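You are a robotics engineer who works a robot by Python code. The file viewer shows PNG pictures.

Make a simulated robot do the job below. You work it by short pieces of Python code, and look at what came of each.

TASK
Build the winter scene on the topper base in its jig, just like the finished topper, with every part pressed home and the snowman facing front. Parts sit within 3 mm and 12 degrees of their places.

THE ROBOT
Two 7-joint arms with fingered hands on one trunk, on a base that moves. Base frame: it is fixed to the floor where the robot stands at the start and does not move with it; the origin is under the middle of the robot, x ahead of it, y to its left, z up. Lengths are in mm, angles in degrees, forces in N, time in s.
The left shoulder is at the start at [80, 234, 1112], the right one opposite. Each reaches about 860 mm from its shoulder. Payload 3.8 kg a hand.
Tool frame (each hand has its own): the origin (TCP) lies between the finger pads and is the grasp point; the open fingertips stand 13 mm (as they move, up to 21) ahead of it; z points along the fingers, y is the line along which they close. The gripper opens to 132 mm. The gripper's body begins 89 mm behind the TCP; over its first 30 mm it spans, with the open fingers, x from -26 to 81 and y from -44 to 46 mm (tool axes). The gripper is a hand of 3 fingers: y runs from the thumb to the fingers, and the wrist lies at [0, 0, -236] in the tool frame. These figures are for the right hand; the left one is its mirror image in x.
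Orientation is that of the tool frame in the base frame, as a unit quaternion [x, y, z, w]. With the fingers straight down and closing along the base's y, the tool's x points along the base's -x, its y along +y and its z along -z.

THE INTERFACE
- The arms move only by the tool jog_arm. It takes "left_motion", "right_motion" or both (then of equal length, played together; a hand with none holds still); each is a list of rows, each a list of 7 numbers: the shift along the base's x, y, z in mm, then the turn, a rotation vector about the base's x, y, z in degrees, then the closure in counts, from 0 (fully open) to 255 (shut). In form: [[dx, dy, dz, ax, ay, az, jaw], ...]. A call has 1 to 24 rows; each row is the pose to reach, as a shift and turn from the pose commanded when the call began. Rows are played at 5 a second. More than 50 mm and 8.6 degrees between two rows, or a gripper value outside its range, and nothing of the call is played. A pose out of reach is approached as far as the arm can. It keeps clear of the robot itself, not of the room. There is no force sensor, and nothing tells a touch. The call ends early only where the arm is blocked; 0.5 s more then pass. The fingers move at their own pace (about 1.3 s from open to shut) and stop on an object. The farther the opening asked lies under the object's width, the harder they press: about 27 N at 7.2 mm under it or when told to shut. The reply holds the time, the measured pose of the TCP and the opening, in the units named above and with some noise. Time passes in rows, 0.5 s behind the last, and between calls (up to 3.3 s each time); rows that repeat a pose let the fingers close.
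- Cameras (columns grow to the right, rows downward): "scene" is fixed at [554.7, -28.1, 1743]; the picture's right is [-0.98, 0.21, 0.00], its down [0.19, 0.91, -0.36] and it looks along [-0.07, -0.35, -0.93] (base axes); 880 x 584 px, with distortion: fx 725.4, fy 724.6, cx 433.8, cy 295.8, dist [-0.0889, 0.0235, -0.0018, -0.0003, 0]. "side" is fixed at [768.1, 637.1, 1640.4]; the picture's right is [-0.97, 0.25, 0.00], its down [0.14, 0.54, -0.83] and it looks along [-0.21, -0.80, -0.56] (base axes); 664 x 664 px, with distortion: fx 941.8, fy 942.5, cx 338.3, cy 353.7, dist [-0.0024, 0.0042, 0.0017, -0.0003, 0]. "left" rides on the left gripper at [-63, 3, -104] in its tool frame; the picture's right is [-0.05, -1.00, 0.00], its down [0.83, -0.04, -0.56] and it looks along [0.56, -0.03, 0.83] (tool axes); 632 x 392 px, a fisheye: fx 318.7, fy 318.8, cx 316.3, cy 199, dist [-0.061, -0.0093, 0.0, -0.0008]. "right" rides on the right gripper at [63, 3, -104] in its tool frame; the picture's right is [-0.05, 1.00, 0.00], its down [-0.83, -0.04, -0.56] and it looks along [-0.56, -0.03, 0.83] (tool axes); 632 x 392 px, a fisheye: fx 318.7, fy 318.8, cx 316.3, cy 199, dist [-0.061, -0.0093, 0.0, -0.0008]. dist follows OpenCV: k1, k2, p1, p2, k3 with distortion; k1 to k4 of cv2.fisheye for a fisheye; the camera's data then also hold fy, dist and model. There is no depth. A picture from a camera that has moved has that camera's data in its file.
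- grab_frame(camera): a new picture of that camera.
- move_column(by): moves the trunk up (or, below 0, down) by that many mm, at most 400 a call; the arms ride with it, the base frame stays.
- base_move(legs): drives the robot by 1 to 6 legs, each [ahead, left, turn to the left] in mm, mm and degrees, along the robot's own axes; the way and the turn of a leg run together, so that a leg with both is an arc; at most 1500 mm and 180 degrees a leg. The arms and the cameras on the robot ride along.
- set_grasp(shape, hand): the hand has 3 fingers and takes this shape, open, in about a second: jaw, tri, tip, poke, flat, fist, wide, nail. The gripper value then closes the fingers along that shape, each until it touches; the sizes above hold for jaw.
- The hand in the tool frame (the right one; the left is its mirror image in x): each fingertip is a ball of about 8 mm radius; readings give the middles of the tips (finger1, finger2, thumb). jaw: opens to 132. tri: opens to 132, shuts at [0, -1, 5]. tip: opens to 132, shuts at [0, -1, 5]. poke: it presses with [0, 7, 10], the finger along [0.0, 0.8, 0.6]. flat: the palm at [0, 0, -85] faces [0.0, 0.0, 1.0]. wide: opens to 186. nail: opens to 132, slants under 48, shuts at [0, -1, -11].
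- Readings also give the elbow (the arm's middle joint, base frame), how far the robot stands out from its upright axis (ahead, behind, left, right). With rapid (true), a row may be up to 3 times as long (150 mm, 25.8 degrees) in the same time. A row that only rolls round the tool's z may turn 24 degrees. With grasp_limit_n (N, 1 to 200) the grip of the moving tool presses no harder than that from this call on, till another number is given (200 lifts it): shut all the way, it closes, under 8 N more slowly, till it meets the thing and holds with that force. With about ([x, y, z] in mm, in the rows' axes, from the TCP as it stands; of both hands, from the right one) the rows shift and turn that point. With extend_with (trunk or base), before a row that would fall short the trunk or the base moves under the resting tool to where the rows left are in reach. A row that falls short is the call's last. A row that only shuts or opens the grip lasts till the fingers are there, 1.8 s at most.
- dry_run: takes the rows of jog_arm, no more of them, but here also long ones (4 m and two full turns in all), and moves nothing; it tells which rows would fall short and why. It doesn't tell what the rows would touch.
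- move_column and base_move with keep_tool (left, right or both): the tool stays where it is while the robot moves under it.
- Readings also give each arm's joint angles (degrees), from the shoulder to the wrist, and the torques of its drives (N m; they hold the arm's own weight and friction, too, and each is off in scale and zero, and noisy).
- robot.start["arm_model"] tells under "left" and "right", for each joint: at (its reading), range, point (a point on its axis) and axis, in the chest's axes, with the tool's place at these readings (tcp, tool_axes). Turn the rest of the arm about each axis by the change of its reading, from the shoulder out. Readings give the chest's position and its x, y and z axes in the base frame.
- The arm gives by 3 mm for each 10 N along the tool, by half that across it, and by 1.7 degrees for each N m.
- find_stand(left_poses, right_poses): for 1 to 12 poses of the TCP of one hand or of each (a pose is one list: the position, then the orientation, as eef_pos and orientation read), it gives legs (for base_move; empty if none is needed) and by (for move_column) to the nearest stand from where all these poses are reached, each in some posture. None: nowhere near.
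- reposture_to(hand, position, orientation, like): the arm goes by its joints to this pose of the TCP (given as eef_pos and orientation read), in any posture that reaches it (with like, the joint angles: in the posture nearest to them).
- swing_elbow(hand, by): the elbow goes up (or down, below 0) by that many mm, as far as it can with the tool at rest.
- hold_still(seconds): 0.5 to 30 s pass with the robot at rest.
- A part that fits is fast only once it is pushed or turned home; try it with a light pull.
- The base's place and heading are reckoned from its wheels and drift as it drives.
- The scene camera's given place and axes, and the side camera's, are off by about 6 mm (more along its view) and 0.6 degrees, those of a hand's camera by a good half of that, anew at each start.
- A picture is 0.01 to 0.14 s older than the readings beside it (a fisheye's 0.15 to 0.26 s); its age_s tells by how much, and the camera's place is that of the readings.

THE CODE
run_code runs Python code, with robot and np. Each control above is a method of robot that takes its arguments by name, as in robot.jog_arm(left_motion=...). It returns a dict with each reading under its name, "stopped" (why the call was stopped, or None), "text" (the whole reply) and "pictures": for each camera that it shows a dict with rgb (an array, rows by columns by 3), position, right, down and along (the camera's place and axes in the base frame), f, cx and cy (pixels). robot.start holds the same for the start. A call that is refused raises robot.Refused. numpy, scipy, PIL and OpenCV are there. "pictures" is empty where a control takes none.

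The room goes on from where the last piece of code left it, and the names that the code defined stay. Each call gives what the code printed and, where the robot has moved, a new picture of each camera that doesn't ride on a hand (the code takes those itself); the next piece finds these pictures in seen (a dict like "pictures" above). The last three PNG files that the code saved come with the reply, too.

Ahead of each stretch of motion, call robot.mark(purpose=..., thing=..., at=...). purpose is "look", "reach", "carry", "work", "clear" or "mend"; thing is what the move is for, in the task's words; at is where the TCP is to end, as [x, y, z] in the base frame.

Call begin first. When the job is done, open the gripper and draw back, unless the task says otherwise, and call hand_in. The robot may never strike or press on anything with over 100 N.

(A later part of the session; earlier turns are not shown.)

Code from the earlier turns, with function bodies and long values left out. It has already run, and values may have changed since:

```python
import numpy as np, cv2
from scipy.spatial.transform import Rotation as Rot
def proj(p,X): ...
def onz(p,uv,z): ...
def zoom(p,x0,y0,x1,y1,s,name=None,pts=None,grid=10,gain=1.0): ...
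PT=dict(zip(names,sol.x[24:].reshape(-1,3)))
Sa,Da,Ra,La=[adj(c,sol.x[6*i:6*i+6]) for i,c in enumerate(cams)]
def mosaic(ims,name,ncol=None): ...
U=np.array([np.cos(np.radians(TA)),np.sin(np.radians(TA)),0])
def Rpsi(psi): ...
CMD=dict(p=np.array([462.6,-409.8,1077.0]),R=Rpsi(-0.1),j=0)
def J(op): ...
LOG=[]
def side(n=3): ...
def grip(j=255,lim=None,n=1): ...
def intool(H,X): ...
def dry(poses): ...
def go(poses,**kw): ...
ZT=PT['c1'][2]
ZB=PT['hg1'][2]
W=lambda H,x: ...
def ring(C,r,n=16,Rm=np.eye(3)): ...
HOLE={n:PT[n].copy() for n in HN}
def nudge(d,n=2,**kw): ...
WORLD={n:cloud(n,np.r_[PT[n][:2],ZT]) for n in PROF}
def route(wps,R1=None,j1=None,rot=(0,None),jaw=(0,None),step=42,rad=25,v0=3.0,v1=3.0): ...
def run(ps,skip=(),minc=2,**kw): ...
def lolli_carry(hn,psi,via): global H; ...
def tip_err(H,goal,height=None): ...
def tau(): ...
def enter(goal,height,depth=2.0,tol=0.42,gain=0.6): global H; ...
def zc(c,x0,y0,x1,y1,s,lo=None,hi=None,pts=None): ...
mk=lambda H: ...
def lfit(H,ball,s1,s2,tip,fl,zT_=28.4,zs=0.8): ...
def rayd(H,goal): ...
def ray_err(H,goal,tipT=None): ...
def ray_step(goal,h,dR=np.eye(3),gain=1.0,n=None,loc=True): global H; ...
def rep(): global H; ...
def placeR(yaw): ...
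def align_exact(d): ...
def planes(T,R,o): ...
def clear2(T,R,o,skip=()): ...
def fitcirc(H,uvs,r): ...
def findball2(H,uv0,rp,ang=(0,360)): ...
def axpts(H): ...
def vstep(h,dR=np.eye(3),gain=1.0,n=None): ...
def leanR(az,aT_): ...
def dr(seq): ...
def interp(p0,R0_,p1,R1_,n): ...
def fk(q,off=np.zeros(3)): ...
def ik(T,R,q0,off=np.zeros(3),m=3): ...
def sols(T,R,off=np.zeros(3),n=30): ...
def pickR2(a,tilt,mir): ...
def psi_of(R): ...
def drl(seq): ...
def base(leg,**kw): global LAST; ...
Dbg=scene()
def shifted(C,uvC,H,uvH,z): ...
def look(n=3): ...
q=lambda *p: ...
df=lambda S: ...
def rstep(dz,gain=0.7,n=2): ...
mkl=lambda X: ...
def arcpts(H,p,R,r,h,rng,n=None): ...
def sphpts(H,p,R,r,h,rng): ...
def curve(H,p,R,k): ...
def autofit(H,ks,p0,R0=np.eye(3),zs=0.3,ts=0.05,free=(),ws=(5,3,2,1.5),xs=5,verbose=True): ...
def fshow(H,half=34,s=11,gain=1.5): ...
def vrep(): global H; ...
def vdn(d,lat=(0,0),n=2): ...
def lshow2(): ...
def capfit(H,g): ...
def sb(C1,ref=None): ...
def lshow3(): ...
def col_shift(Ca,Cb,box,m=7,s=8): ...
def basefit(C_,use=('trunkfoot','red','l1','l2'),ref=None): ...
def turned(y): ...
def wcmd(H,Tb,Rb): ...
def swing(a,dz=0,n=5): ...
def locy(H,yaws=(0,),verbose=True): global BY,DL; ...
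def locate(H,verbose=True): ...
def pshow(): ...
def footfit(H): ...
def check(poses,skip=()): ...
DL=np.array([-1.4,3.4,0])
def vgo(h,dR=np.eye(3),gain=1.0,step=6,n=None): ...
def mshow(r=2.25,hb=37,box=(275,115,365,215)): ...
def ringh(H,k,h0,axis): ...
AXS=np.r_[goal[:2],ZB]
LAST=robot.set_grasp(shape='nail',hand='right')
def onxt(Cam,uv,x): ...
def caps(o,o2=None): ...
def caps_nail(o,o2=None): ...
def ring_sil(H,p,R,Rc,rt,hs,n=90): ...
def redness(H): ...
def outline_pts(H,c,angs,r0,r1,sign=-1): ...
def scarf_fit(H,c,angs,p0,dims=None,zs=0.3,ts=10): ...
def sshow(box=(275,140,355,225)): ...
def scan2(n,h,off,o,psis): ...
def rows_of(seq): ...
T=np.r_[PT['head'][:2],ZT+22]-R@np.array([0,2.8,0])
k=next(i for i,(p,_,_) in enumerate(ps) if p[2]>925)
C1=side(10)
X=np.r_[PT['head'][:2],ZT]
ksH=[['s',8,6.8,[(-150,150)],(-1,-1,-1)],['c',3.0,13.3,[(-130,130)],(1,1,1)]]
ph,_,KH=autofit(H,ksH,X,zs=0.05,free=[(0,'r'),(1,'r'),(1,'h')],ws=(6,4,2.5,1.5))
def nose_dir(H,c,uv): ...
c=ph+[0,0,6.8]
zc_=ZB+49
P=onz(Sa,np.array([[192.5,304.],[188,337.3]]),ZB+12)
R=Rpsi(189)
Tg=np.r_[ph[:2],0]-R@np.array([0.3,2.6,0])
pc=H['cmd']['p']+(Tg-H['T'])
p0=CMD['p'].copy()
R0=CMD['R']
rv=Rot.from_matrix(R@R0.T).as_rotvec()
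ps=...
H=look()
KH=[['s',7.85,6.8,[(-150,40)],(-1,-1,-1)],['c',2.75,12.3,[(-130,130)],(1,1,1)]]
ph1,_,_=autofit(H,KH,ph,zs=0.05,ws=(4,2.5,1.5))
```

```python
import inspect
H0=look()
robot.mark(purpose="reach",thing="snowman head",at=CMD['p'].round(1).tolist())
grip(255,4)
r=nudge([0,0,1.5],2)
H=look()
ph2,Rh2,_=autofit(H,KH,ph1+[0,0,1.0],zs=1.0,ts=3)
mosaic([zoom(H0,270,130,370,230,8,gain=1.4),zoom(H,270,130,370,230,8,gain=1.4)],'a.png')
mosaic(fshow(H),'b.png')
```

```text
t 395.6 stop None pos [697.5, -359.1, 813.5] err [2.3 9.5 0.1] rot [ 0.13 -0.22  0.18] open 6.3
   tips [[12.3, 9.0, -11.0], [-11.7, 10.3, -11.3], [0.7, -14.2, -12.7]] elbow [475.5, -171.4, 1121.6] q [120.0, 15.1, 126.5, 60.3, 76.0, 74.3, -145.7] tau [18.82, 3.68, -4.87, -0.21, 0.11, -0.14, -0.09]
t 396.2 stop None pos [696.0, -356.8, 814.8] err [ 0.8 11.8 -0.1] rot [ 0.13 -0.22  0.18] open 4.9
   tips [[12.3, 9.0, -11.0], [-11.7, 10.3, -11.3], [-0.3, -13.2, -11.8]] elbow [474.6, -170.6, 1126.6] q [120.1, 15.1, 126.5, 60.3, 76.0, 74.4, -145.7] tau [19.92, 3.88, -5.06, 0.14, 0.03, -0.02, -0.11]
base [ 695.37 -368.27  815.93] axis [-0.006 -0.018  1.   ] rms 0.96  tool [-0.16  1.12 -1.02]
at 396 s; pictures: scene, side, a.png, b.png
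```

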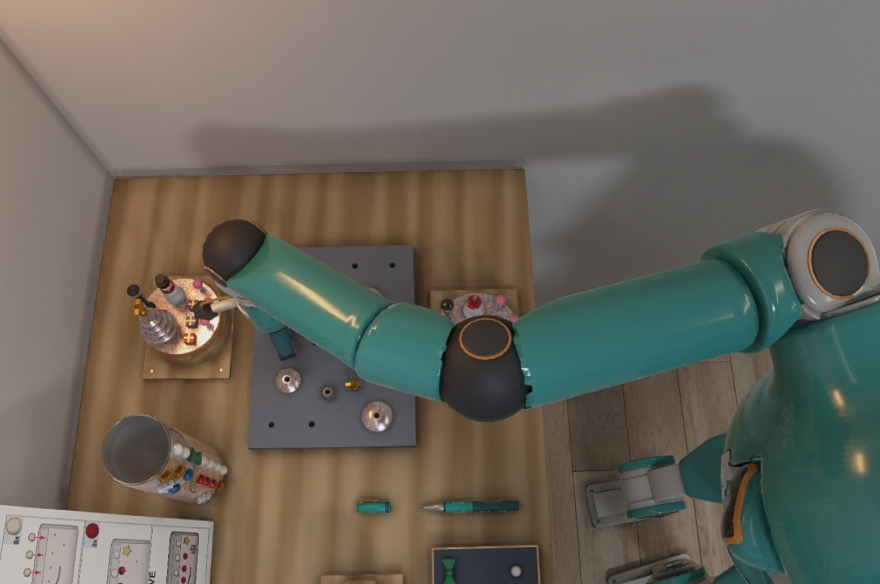

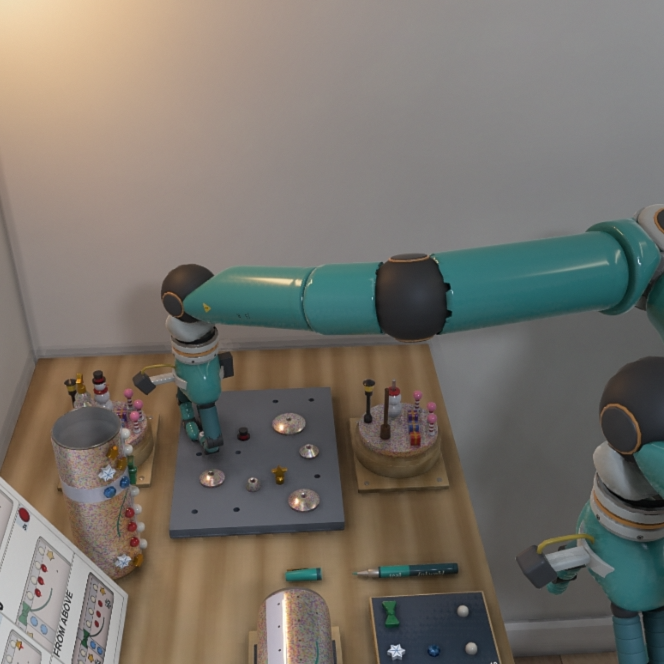

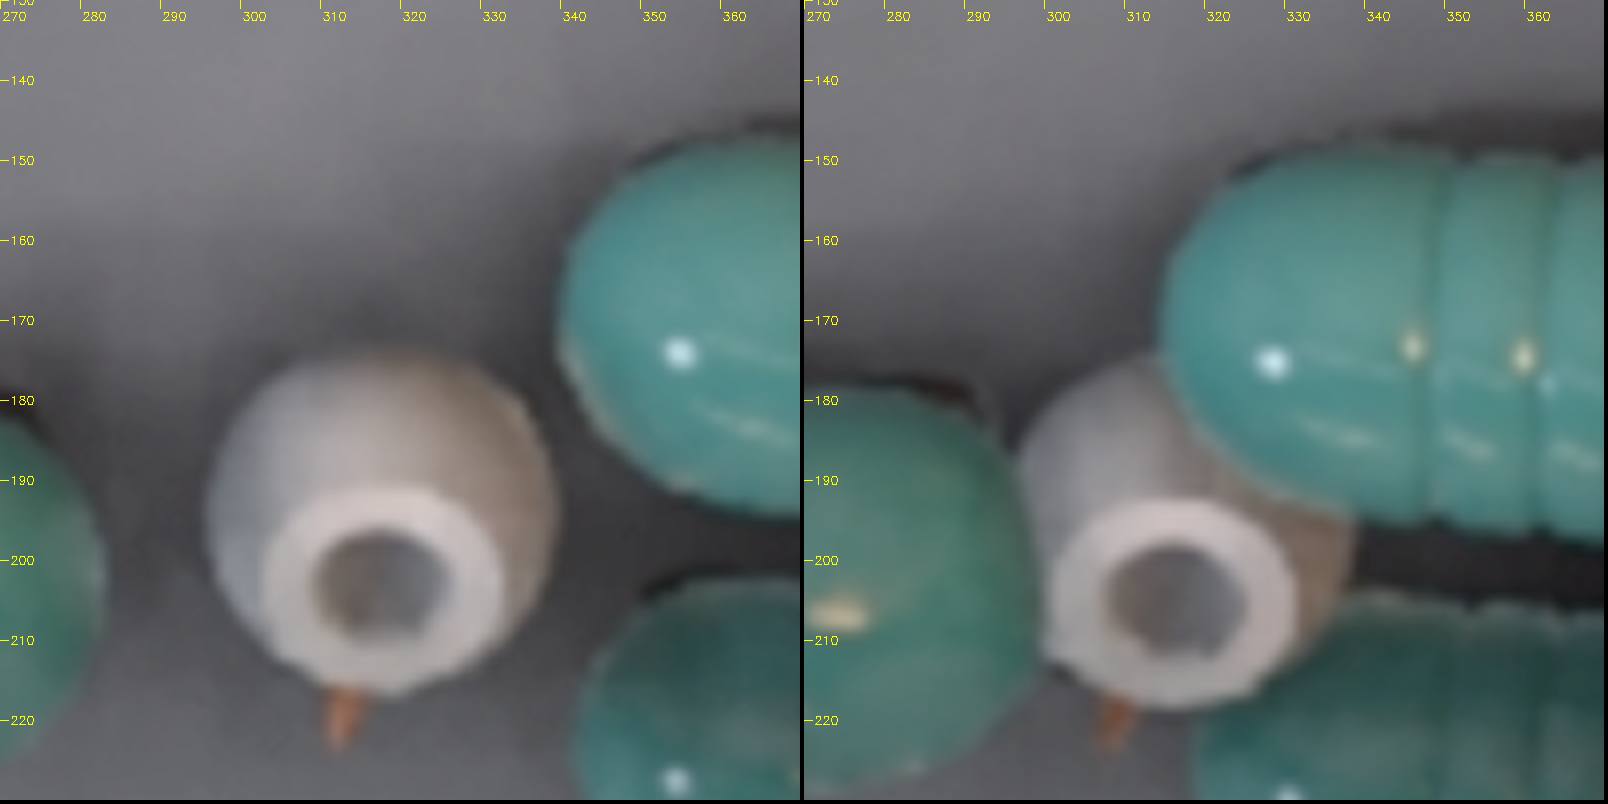

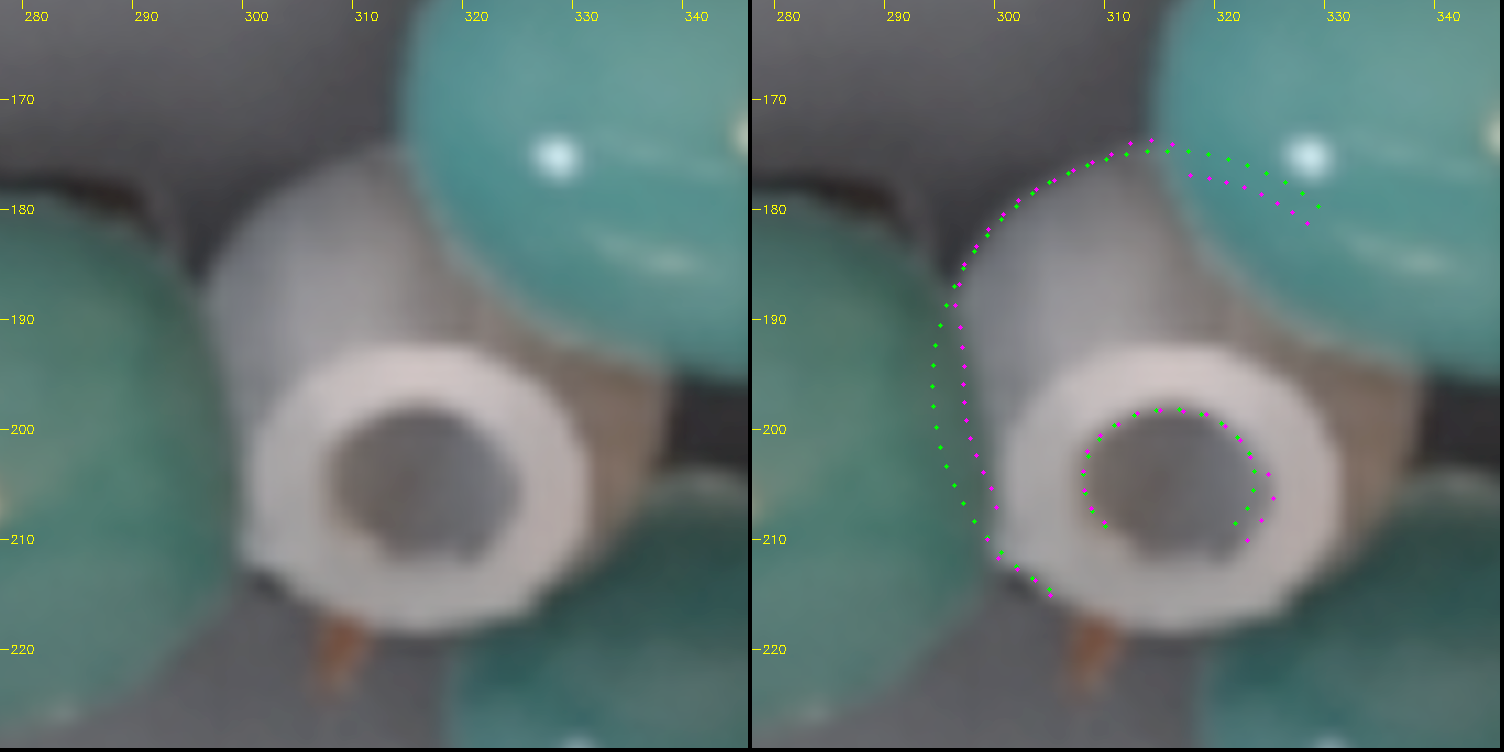

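```python
KH2=[['s',7.85,6.8,[(-150,-115),(-60,-5)],(-1,-1,-1)],['c',2.75,12.3,[(-130,130)],(1,1,1)],['c',5.3,12.3,[(-100,100)],(-1,-1,-1)]]
ph2,Rh2,K_=autofit(H,KH2,ph2,zs=1.0,ts=3,free=((2,'r'),))
c=ph2+Rh2[:,2]*6.8
print(nose_dir(H,c,(308.2,223.6)),nose_dir(H,c,(309.2,218)))
print(nose_dir(H0,ph1+[0,0,6.8],(312.4,223.6)),nose_dir(H0,ph1+[0,0,6.8],(313,217)))
print(H['T'],H0['T'],CMD['p'],psi_of(H['R']))
print(LAST['chest position'],LOG[-3][1]['chest position'])
mosaic(fshow(H),'b.png')
```

```text
base [ 696.06 -368.33  816.76] axis [-0.027 -0.01   1.   ] rms 0.59 [(7.85, 6.8), (2.75, 12.3), (np.float64(5.42), 12.3)] tool [ 0.52  1.29 -1.85]
(np.float64(173.00377396647116), np.float64(13.06447480844329)) (np.float64(171.84446471447134), np.float64(10.324225303159691))
(np.float64(178.21287143990133), np.float64(13.563863978579002)) (np.float64(177.12656126371266), np.float64(10.34061731282257))
[ 695.34846983 -367.1410735   814.9101194 ] [ 696.18037337 -368.85067151  813.63873081] [ 695.24040051 -368.59936122  814.90379468] -171
[104.3, 29.3, 1098.1] [104.3, 29.3, 1098.1]
at 396 s; pictures: b.png
```

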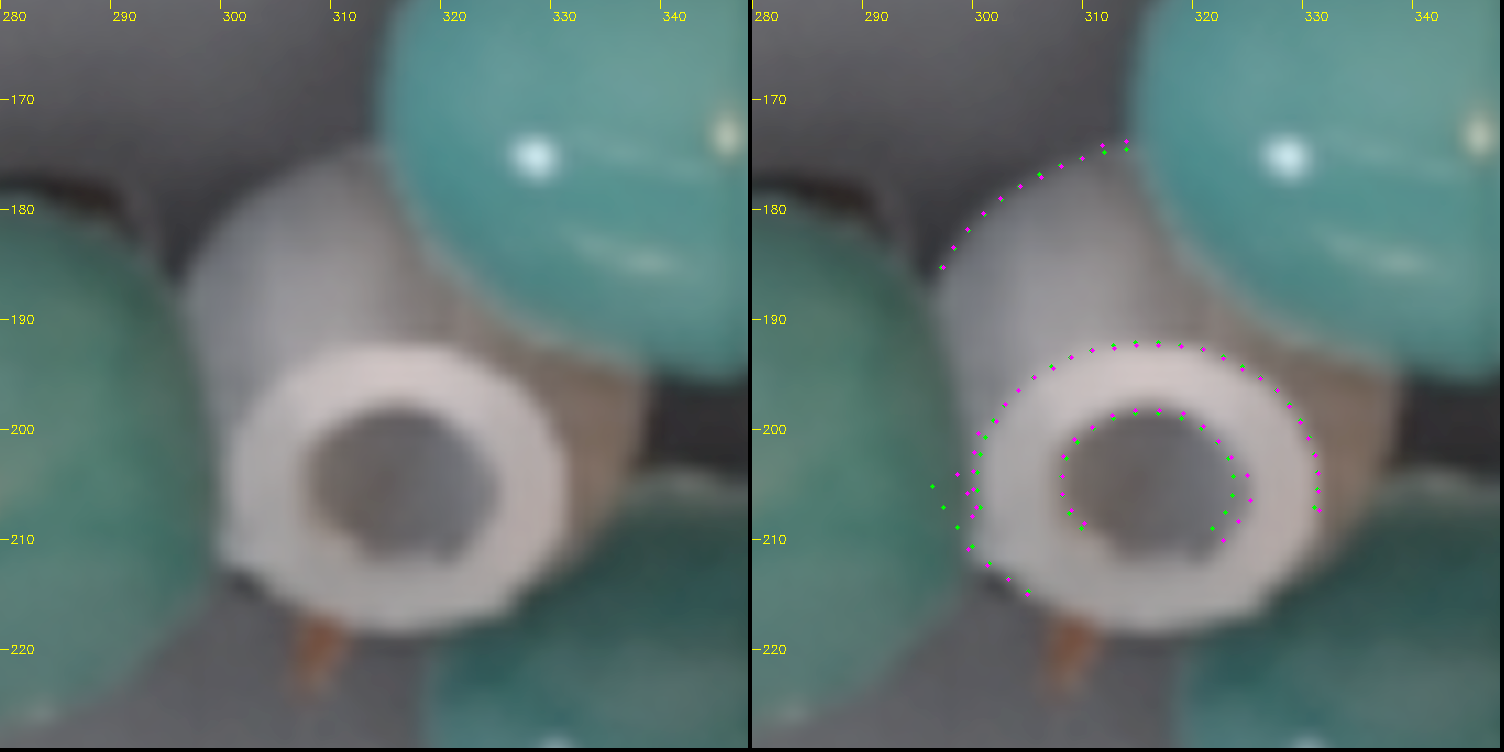

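```python
Hg=H;botT=intool(H,ph2)[0];axT=H['R'].T@Rh2[:,2];print(botT,axT)
WORLD.pop('head',None)
goal=AXS+[0,0,58.8];R=Rpsi(182)
T=goal-DL*[1,1,0]+[0,0,16]-R@botT
robot.mark(purpose="carry",thing="snowman head",at=(T-[0,0,32]).round(1).tolist())
ps=route([CMD['p']+[0,0,55],np.r_[T[:2]+[75,-16],938],T+[0,0,14],T],R,rot=(30,40),v0=3,step=38)
print(dry(ps[-1:]), check(ps,skip=('sball','mid','scarf')),len(ps))
run(ps,skip=('sball','mid','scarf'))
H=locate(look());Hhov=H
ph3,Rh3,_=autofit(H,KH2,W(H,botT),H['R']@Hg['R'].T@Rh2,zs=0.6,ts=3)
mosaic(fshow(H)+[zoom(H,255,110,375,230,4,gain=1.3,pts=proj(H,ring(goal,2.25,8)))],'a.png')
```

```text
[ 0.51993507  1.28989911 -1.85164383] [-0.02544563  0.00528075 -0.99966226]
every row is in reach (14.7, 'trunk') 14
clear (14.7, 'trunk') rows 14
t 399.5 stop None pos [444.0, -313.1, 920.5] err [ 1.5  9.8 -0.5] rot [ 0.24 -0.34 -0.17] open 4.8
   tips [[12.3, 9.0, -11.0], [-11.7, 10.3, -11.3], [-0.3, -13.2, -11.8]] elbow [372.4, -70.2, 1316.2] q [159.7, 5.4, 136.7, 129.6, 66.8, 56.4, -172.3] tau [11.66, 0.86, -4.33, -1.39, 0.17, -0.1, -0.09]
locate [-1.04 -0.43 -0.61  0.08 -0.02 -0.03] px 12625 ncc 0.83
base yaw -1.67
base [ 443.55 -321.29  922.75] axis [-0.081  0.027  0.996] rms 0.72  tool [ 1.74  1.95 -2.35]
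at 399 s; pictures: scene, side, a.png
```

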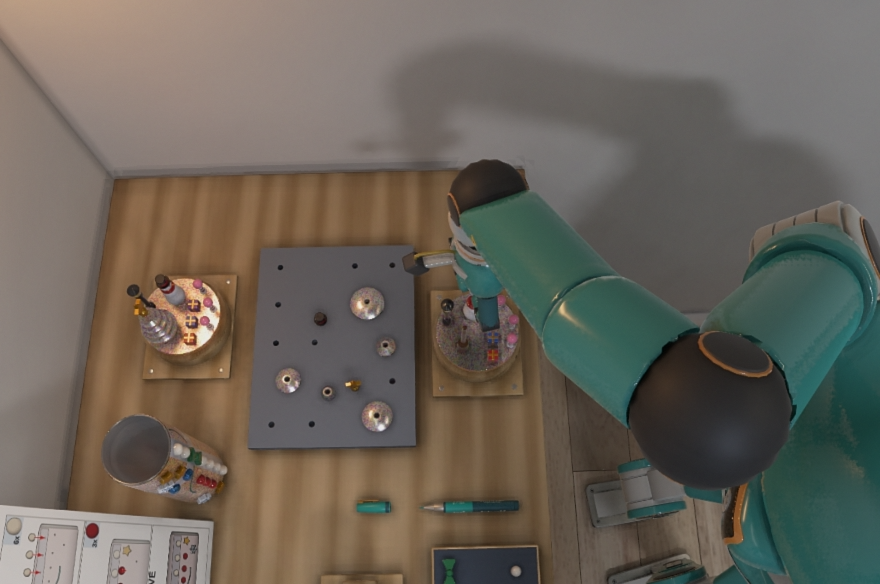

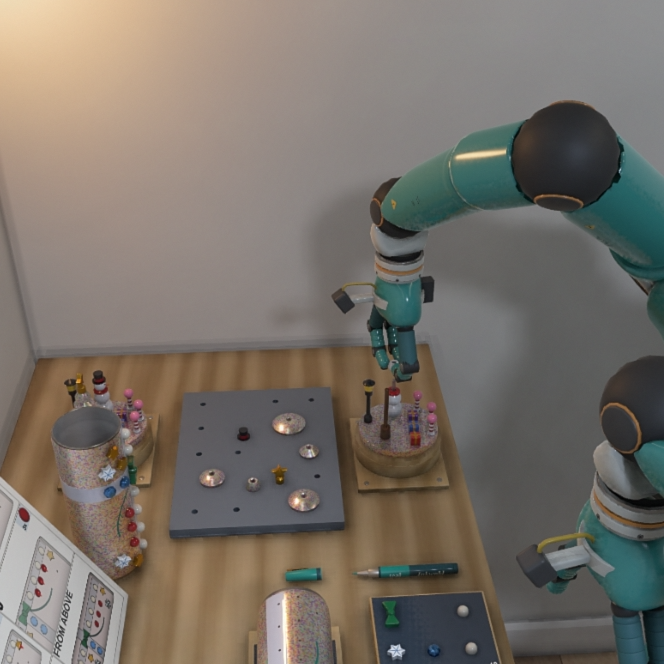

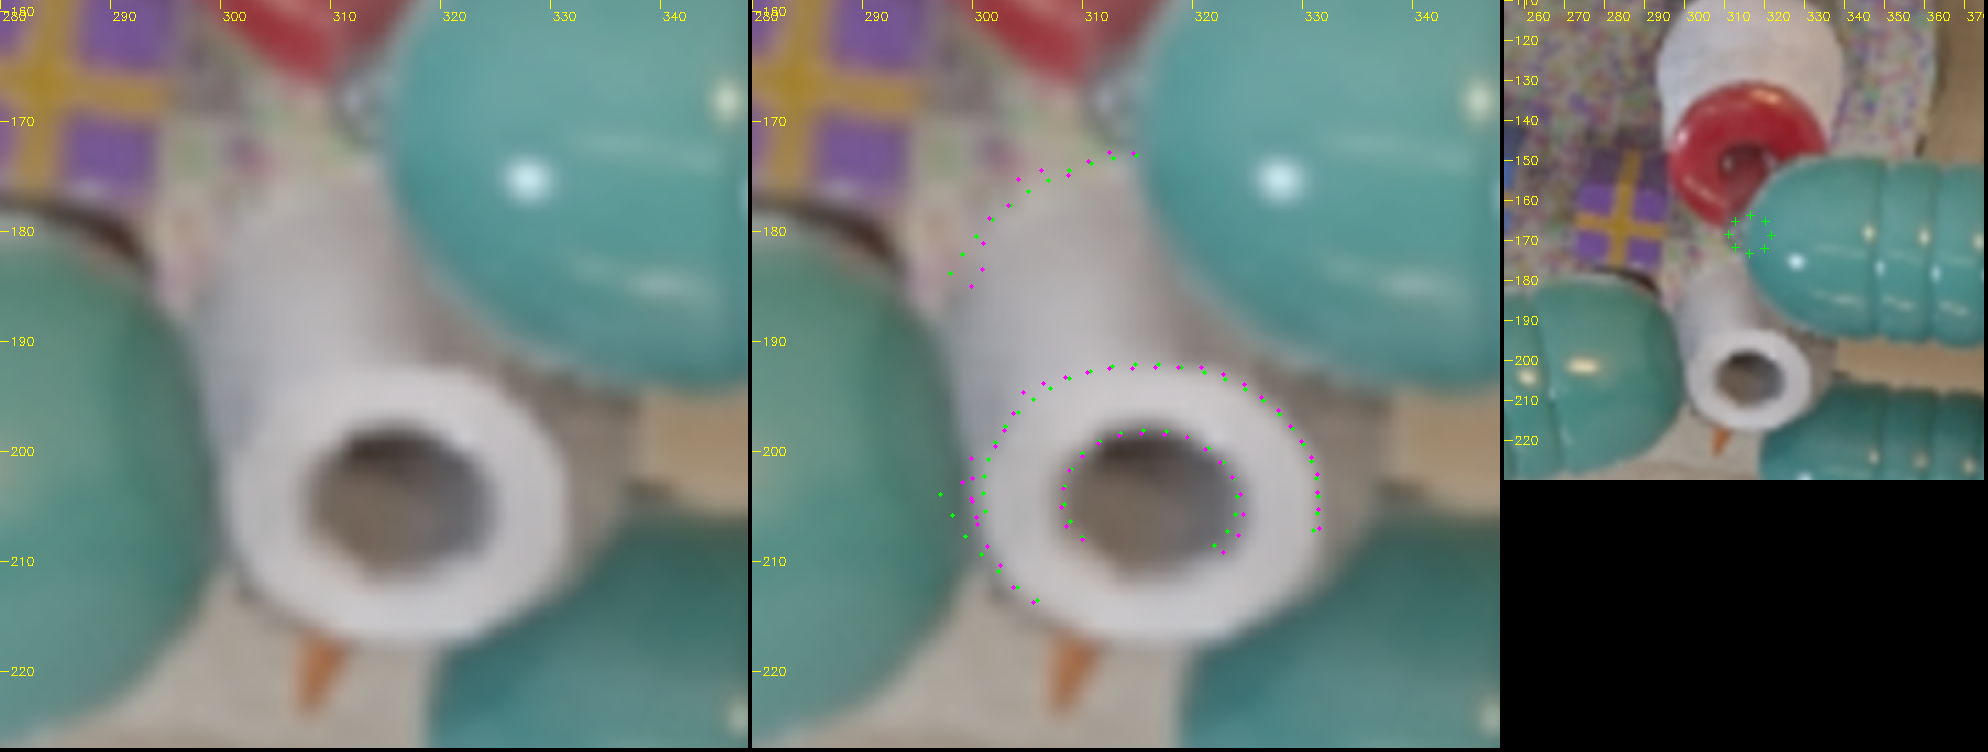

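```python
KH3=[['s',7.85,6.8,[(-150,-115)],(-1,-1,-1)],['c',2.75,12.3,[(-120,120)],(1,1,1)],['c',5.4,12.3,[(-70,110)],(-1,-1,-1)]]
pa,Ra,Ka=autofit(H0,KH3,ph1,zs=0.02,ts=0.05,free=((1,'r'),(2,'r')))
ims=fshow(H0,26,9)
for HH in (Hg,H):
    pb,Rb,_=autofit(HH,Ka if HH is Hg else Ka[1:],W(HH,intool(H0,pa)[0]),zs=1.0,ts=1.5)
    print(intool(HH,pb+Rb[:,2]*12.3))
    ims+=fshow(HH,26,9)
print(intool(H0,pa+[0,0,12.3]))
mosaic(ims,'a.png',4)
```

```text
base [ 696.7  -370.77  814.6 ] axis [-0. -0.  1.] rms 0.39 [(7.85, 6.8), (np.float64(2.88), 12.3), (np.float64(5.38), 12.3)] tool [ 0.21  1.97 -0.97]
base [ 695.5  -368.84  816.58] axis [0.003 0.02  1.   ] rms 0.53  tool [-0.11  1.7  -1.67]
[[-5.68822002e-03  1.45073567e+00 -1.39683683e+01]]
base [ 441.7  -321.15  921.96] axis [0.003 0.013 1.   ] rms 0.48  tool [-0.11  1.69 -1.57]
[[ -0.01829922   1.48983555 -13.86926703]]
[[  0.24389858   1.96450493 -13.26570418]]
at 399 s; pictures: a.png
```

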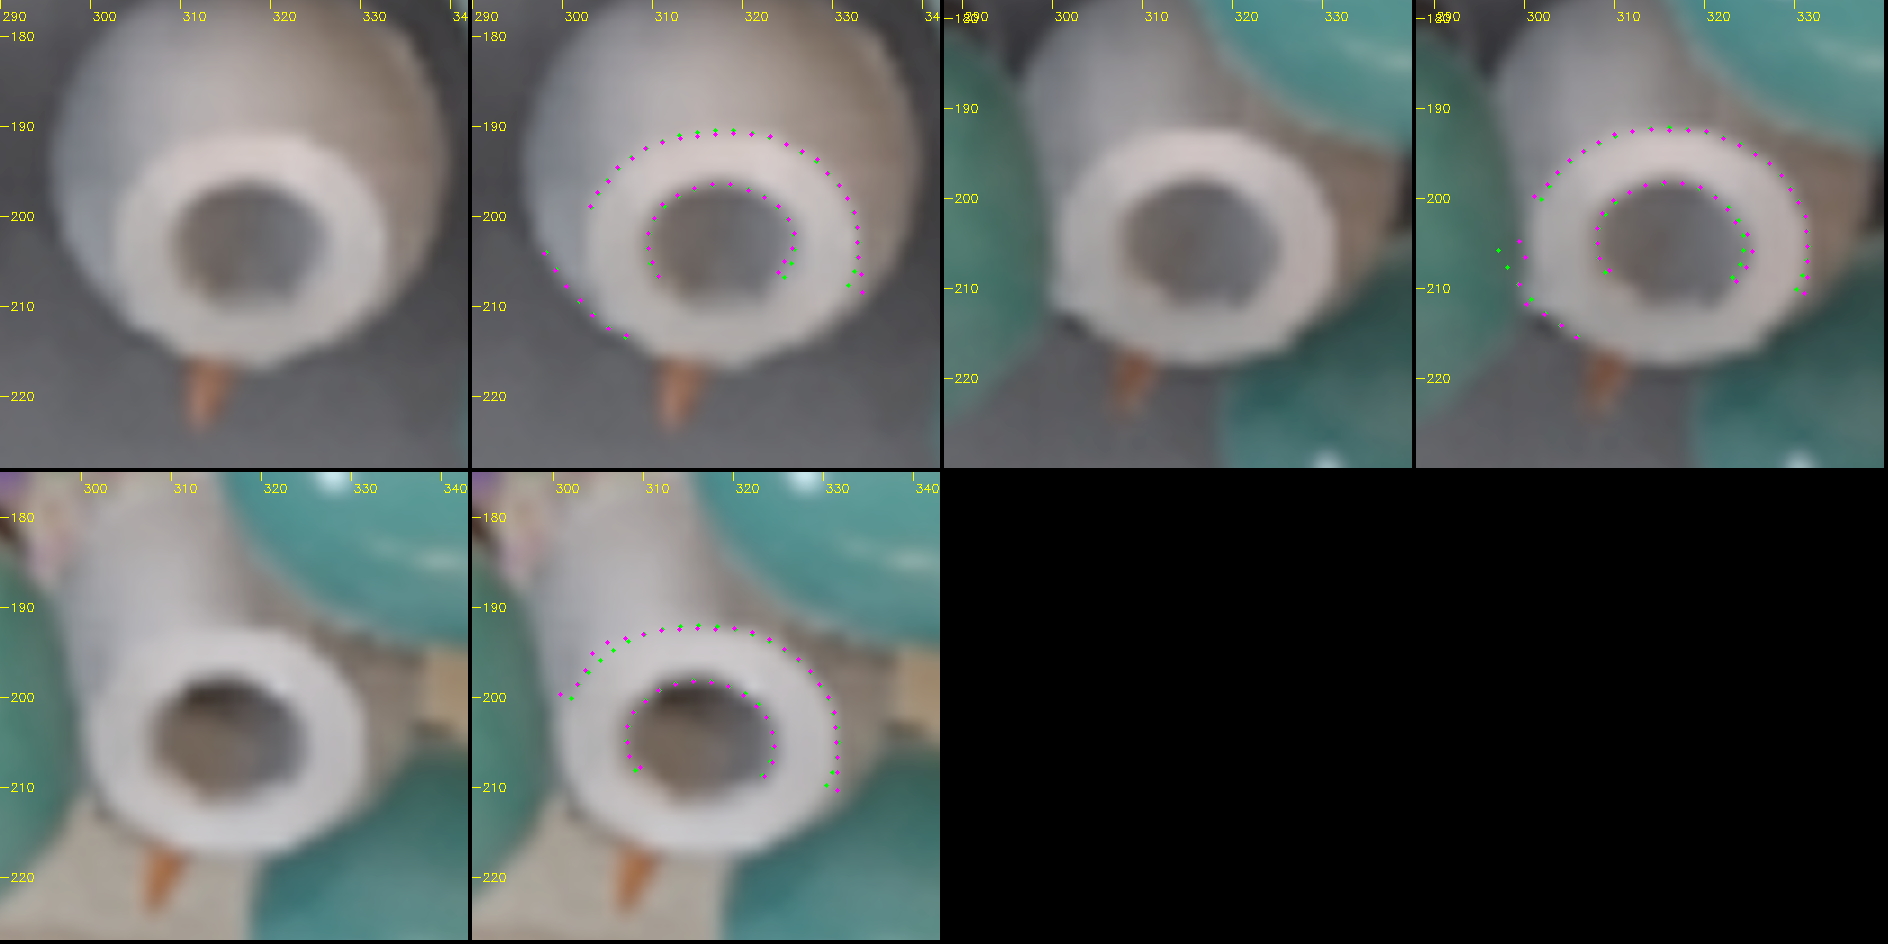

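```python
botT=np.array([0.0,1.45,-1.55]);BOX=[(304,194,328,216)]
print(W(H,botT)-goal)
vgo(2)
sshow((275,150,355,230))
```

```text
[ 0.12303811 -0.11405266 15.0837838 ]
err [ 0.67 -0.04  3.18] slip [(0.0, 0.0)] tau [13.06 -4.36] lag [-0.1  3.4  0.9] rawz lag 1.1
at 400 s; pictures: scene, side, a.png
```

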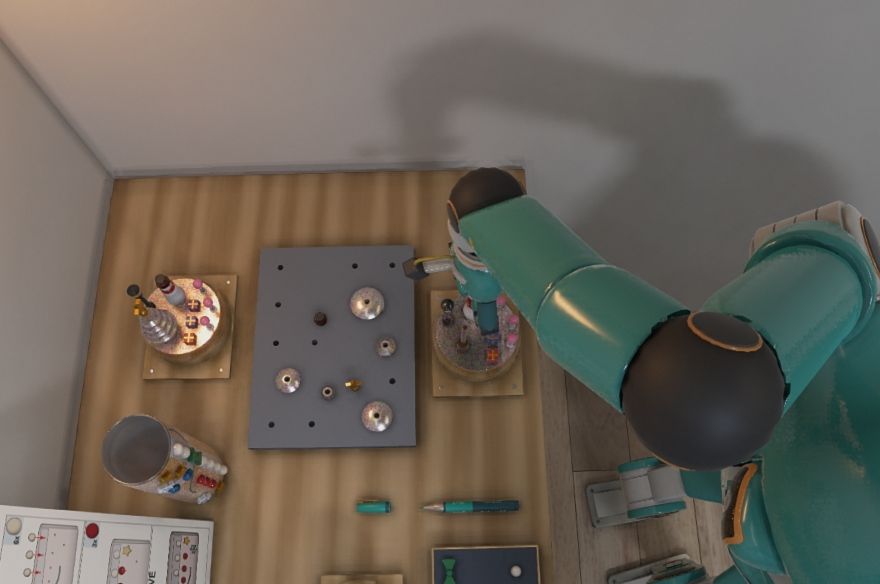

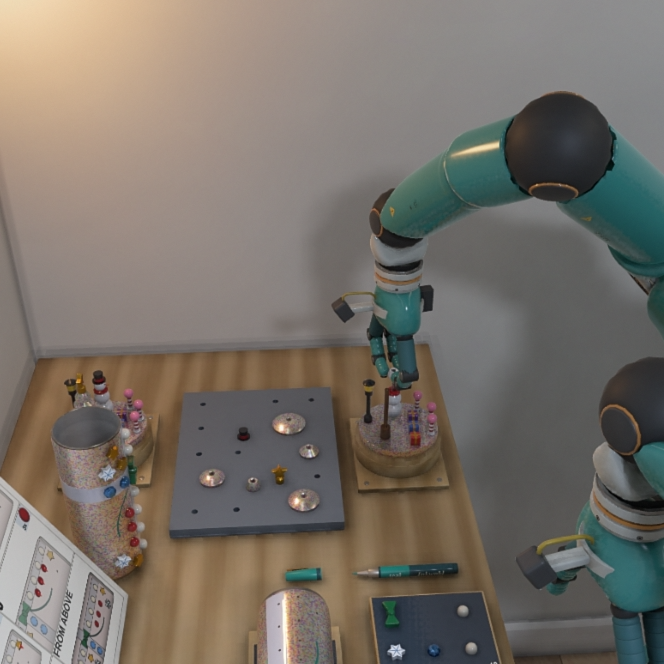

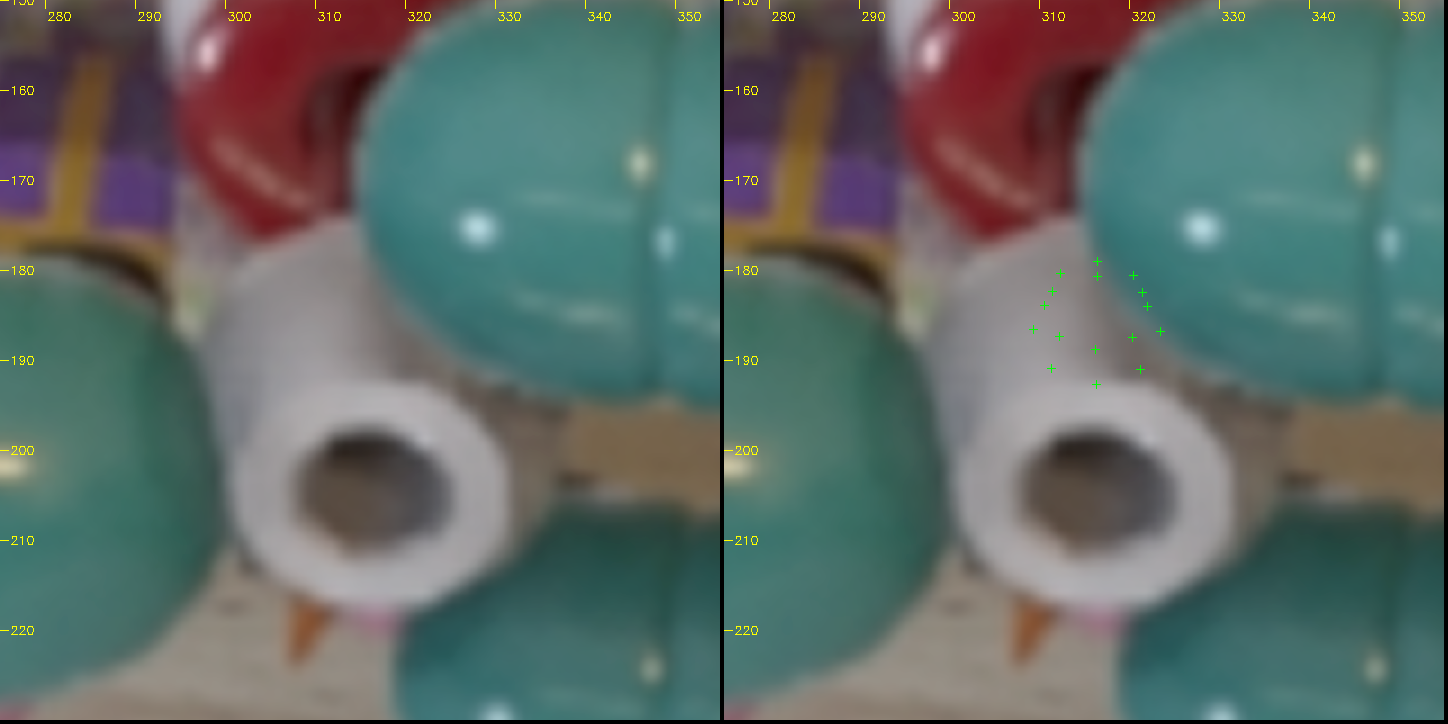

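```python
e,s=vgo(-3,n=3)
if s<0.6 and e[2]<-1.2 and np.hypot(*e[:2])<0.8:
    e,s=vgo(-12.5,gain=0.7)
sshow((275,150,355,230))
```

```text
err [-0.06  0.21 -4.89] slip [(0.0, 0.0)] tau [12.55 -4.03] lag [-0.2  3.6 -0.9] rawz lag -0.4
err [ -0.29  -0.13 -12.54] slip [(2.0, 0.0)] tau [12.09 -3.43] lag [-0.5  3.4 -0.6] rawz lag -1.2
at 402 s; pictures: scene, side, a.png
```

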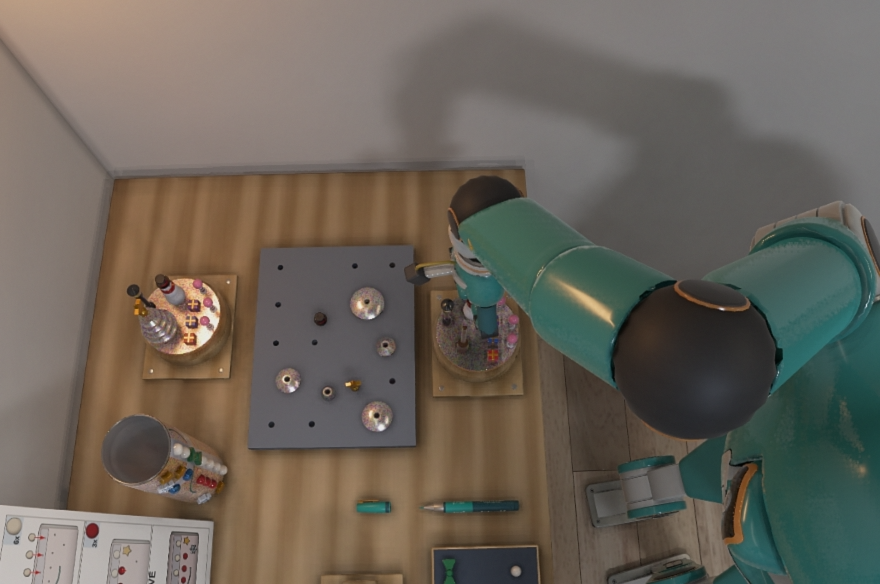

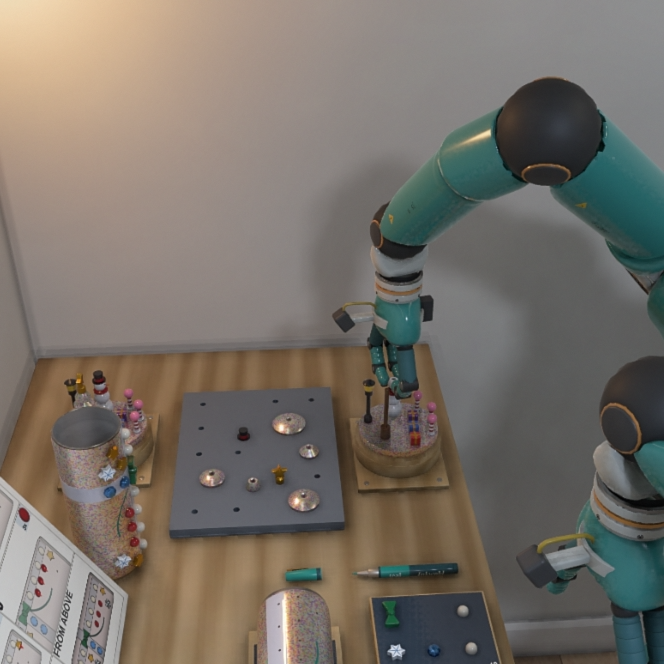

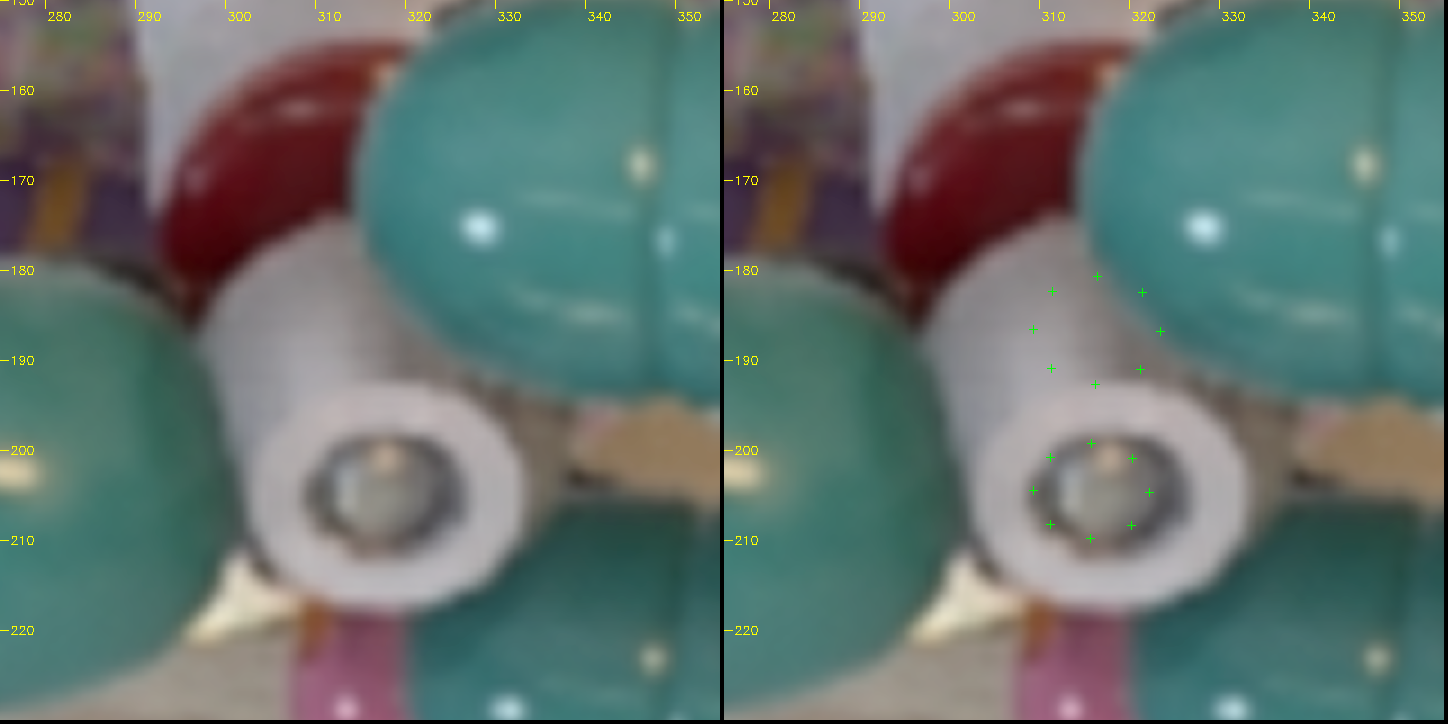

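```python
robot.mark(purpose="work",thing="snowman head",at=(CMD['p']-[0,0,4]).round(1).tolist())
nudge([0.1,-0.4,-3],2,quiet=True);vrep()
vdn(4)
KT=[['c',2.88,12.3,[(-120,120)],(1,1,1)],['c',5.38,12.3,[(-70,110)],(-1,-1,-1)]]
ringh(H,KT[1],43,AXS)
sshow((275,150,355,230))
```

```text
err [ -0.46  -0.21 -15.62] slip [(1.75, 0.125)] tau [12.19 -3.41] lag [-0.7  3.8 -0.7] rawz lag 0.3
err [ -0.14   0.06 -18.17] slip [(0.125, 0.875)] tau [11.52 -3.03] lag [-0.4  4.   0.8] rawz lag 1.7
ring height 54.12 side [ 0.   -0.05]
at 404 s; pictures: scene, side, a.png
```

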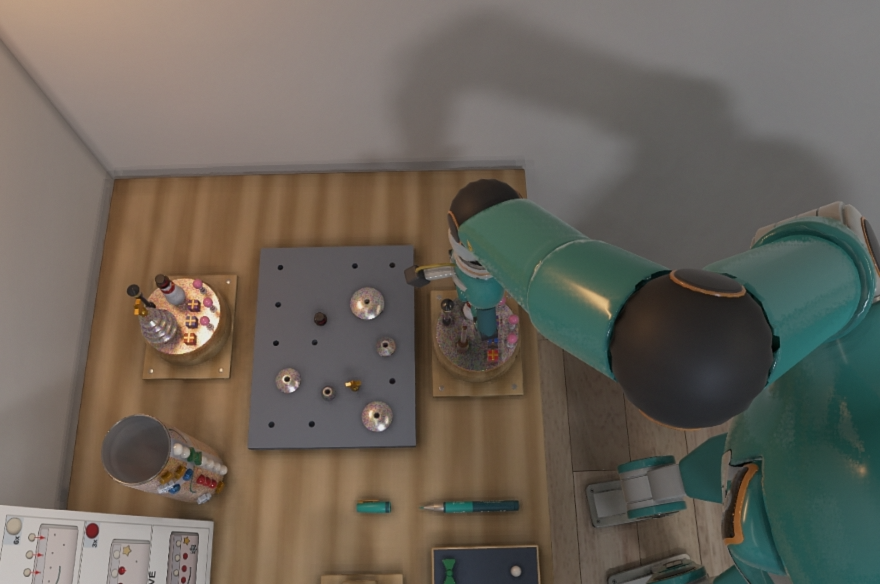

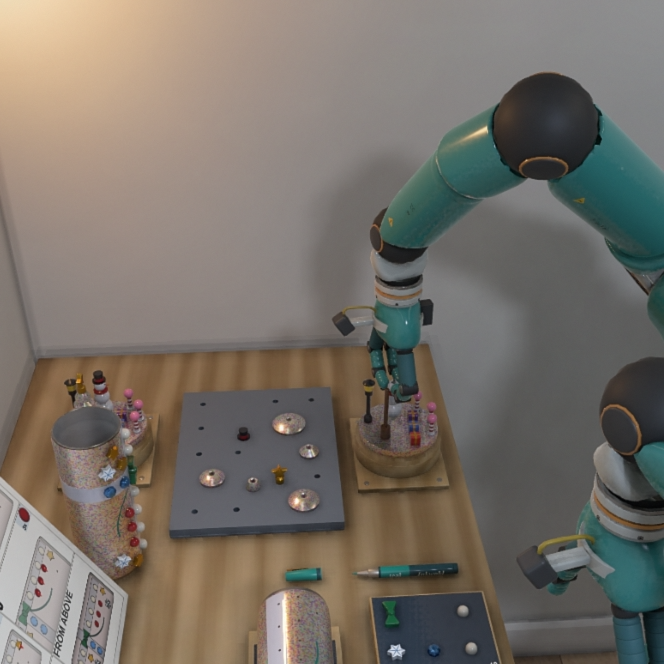

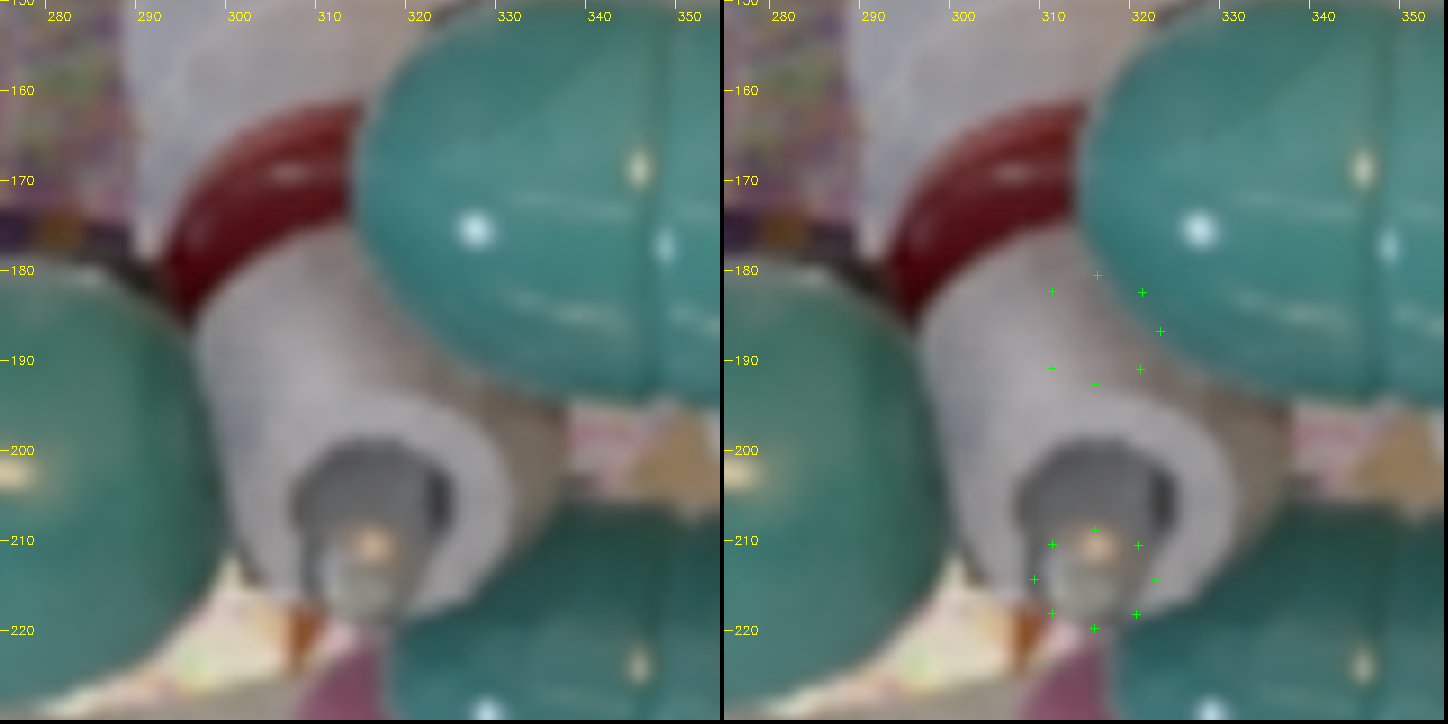

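```python
vdn(3)
ringh(H,KT[1],42,AXS);ringh(H,KT[0],42,AXS)
print(nose_dir(H,AXS+[0,0,48.5],(308,224)))
sshow((275,150,355,230))
```

```text
err [ -0.42   0.03 -18.93] slip [(0.125, 1.75)] tau [ 9.25 -2.17] lag [-0.7  4.   3. ] rawz lag 3.9
ring height 54.09 side [-0.    0.01]
ring height 53.9 side [ 0.   -0.15]
(np.float64(165.71916706153743), np.float64(12.240156404170452))
at 405 s; pictures: scene, side, a.png
```

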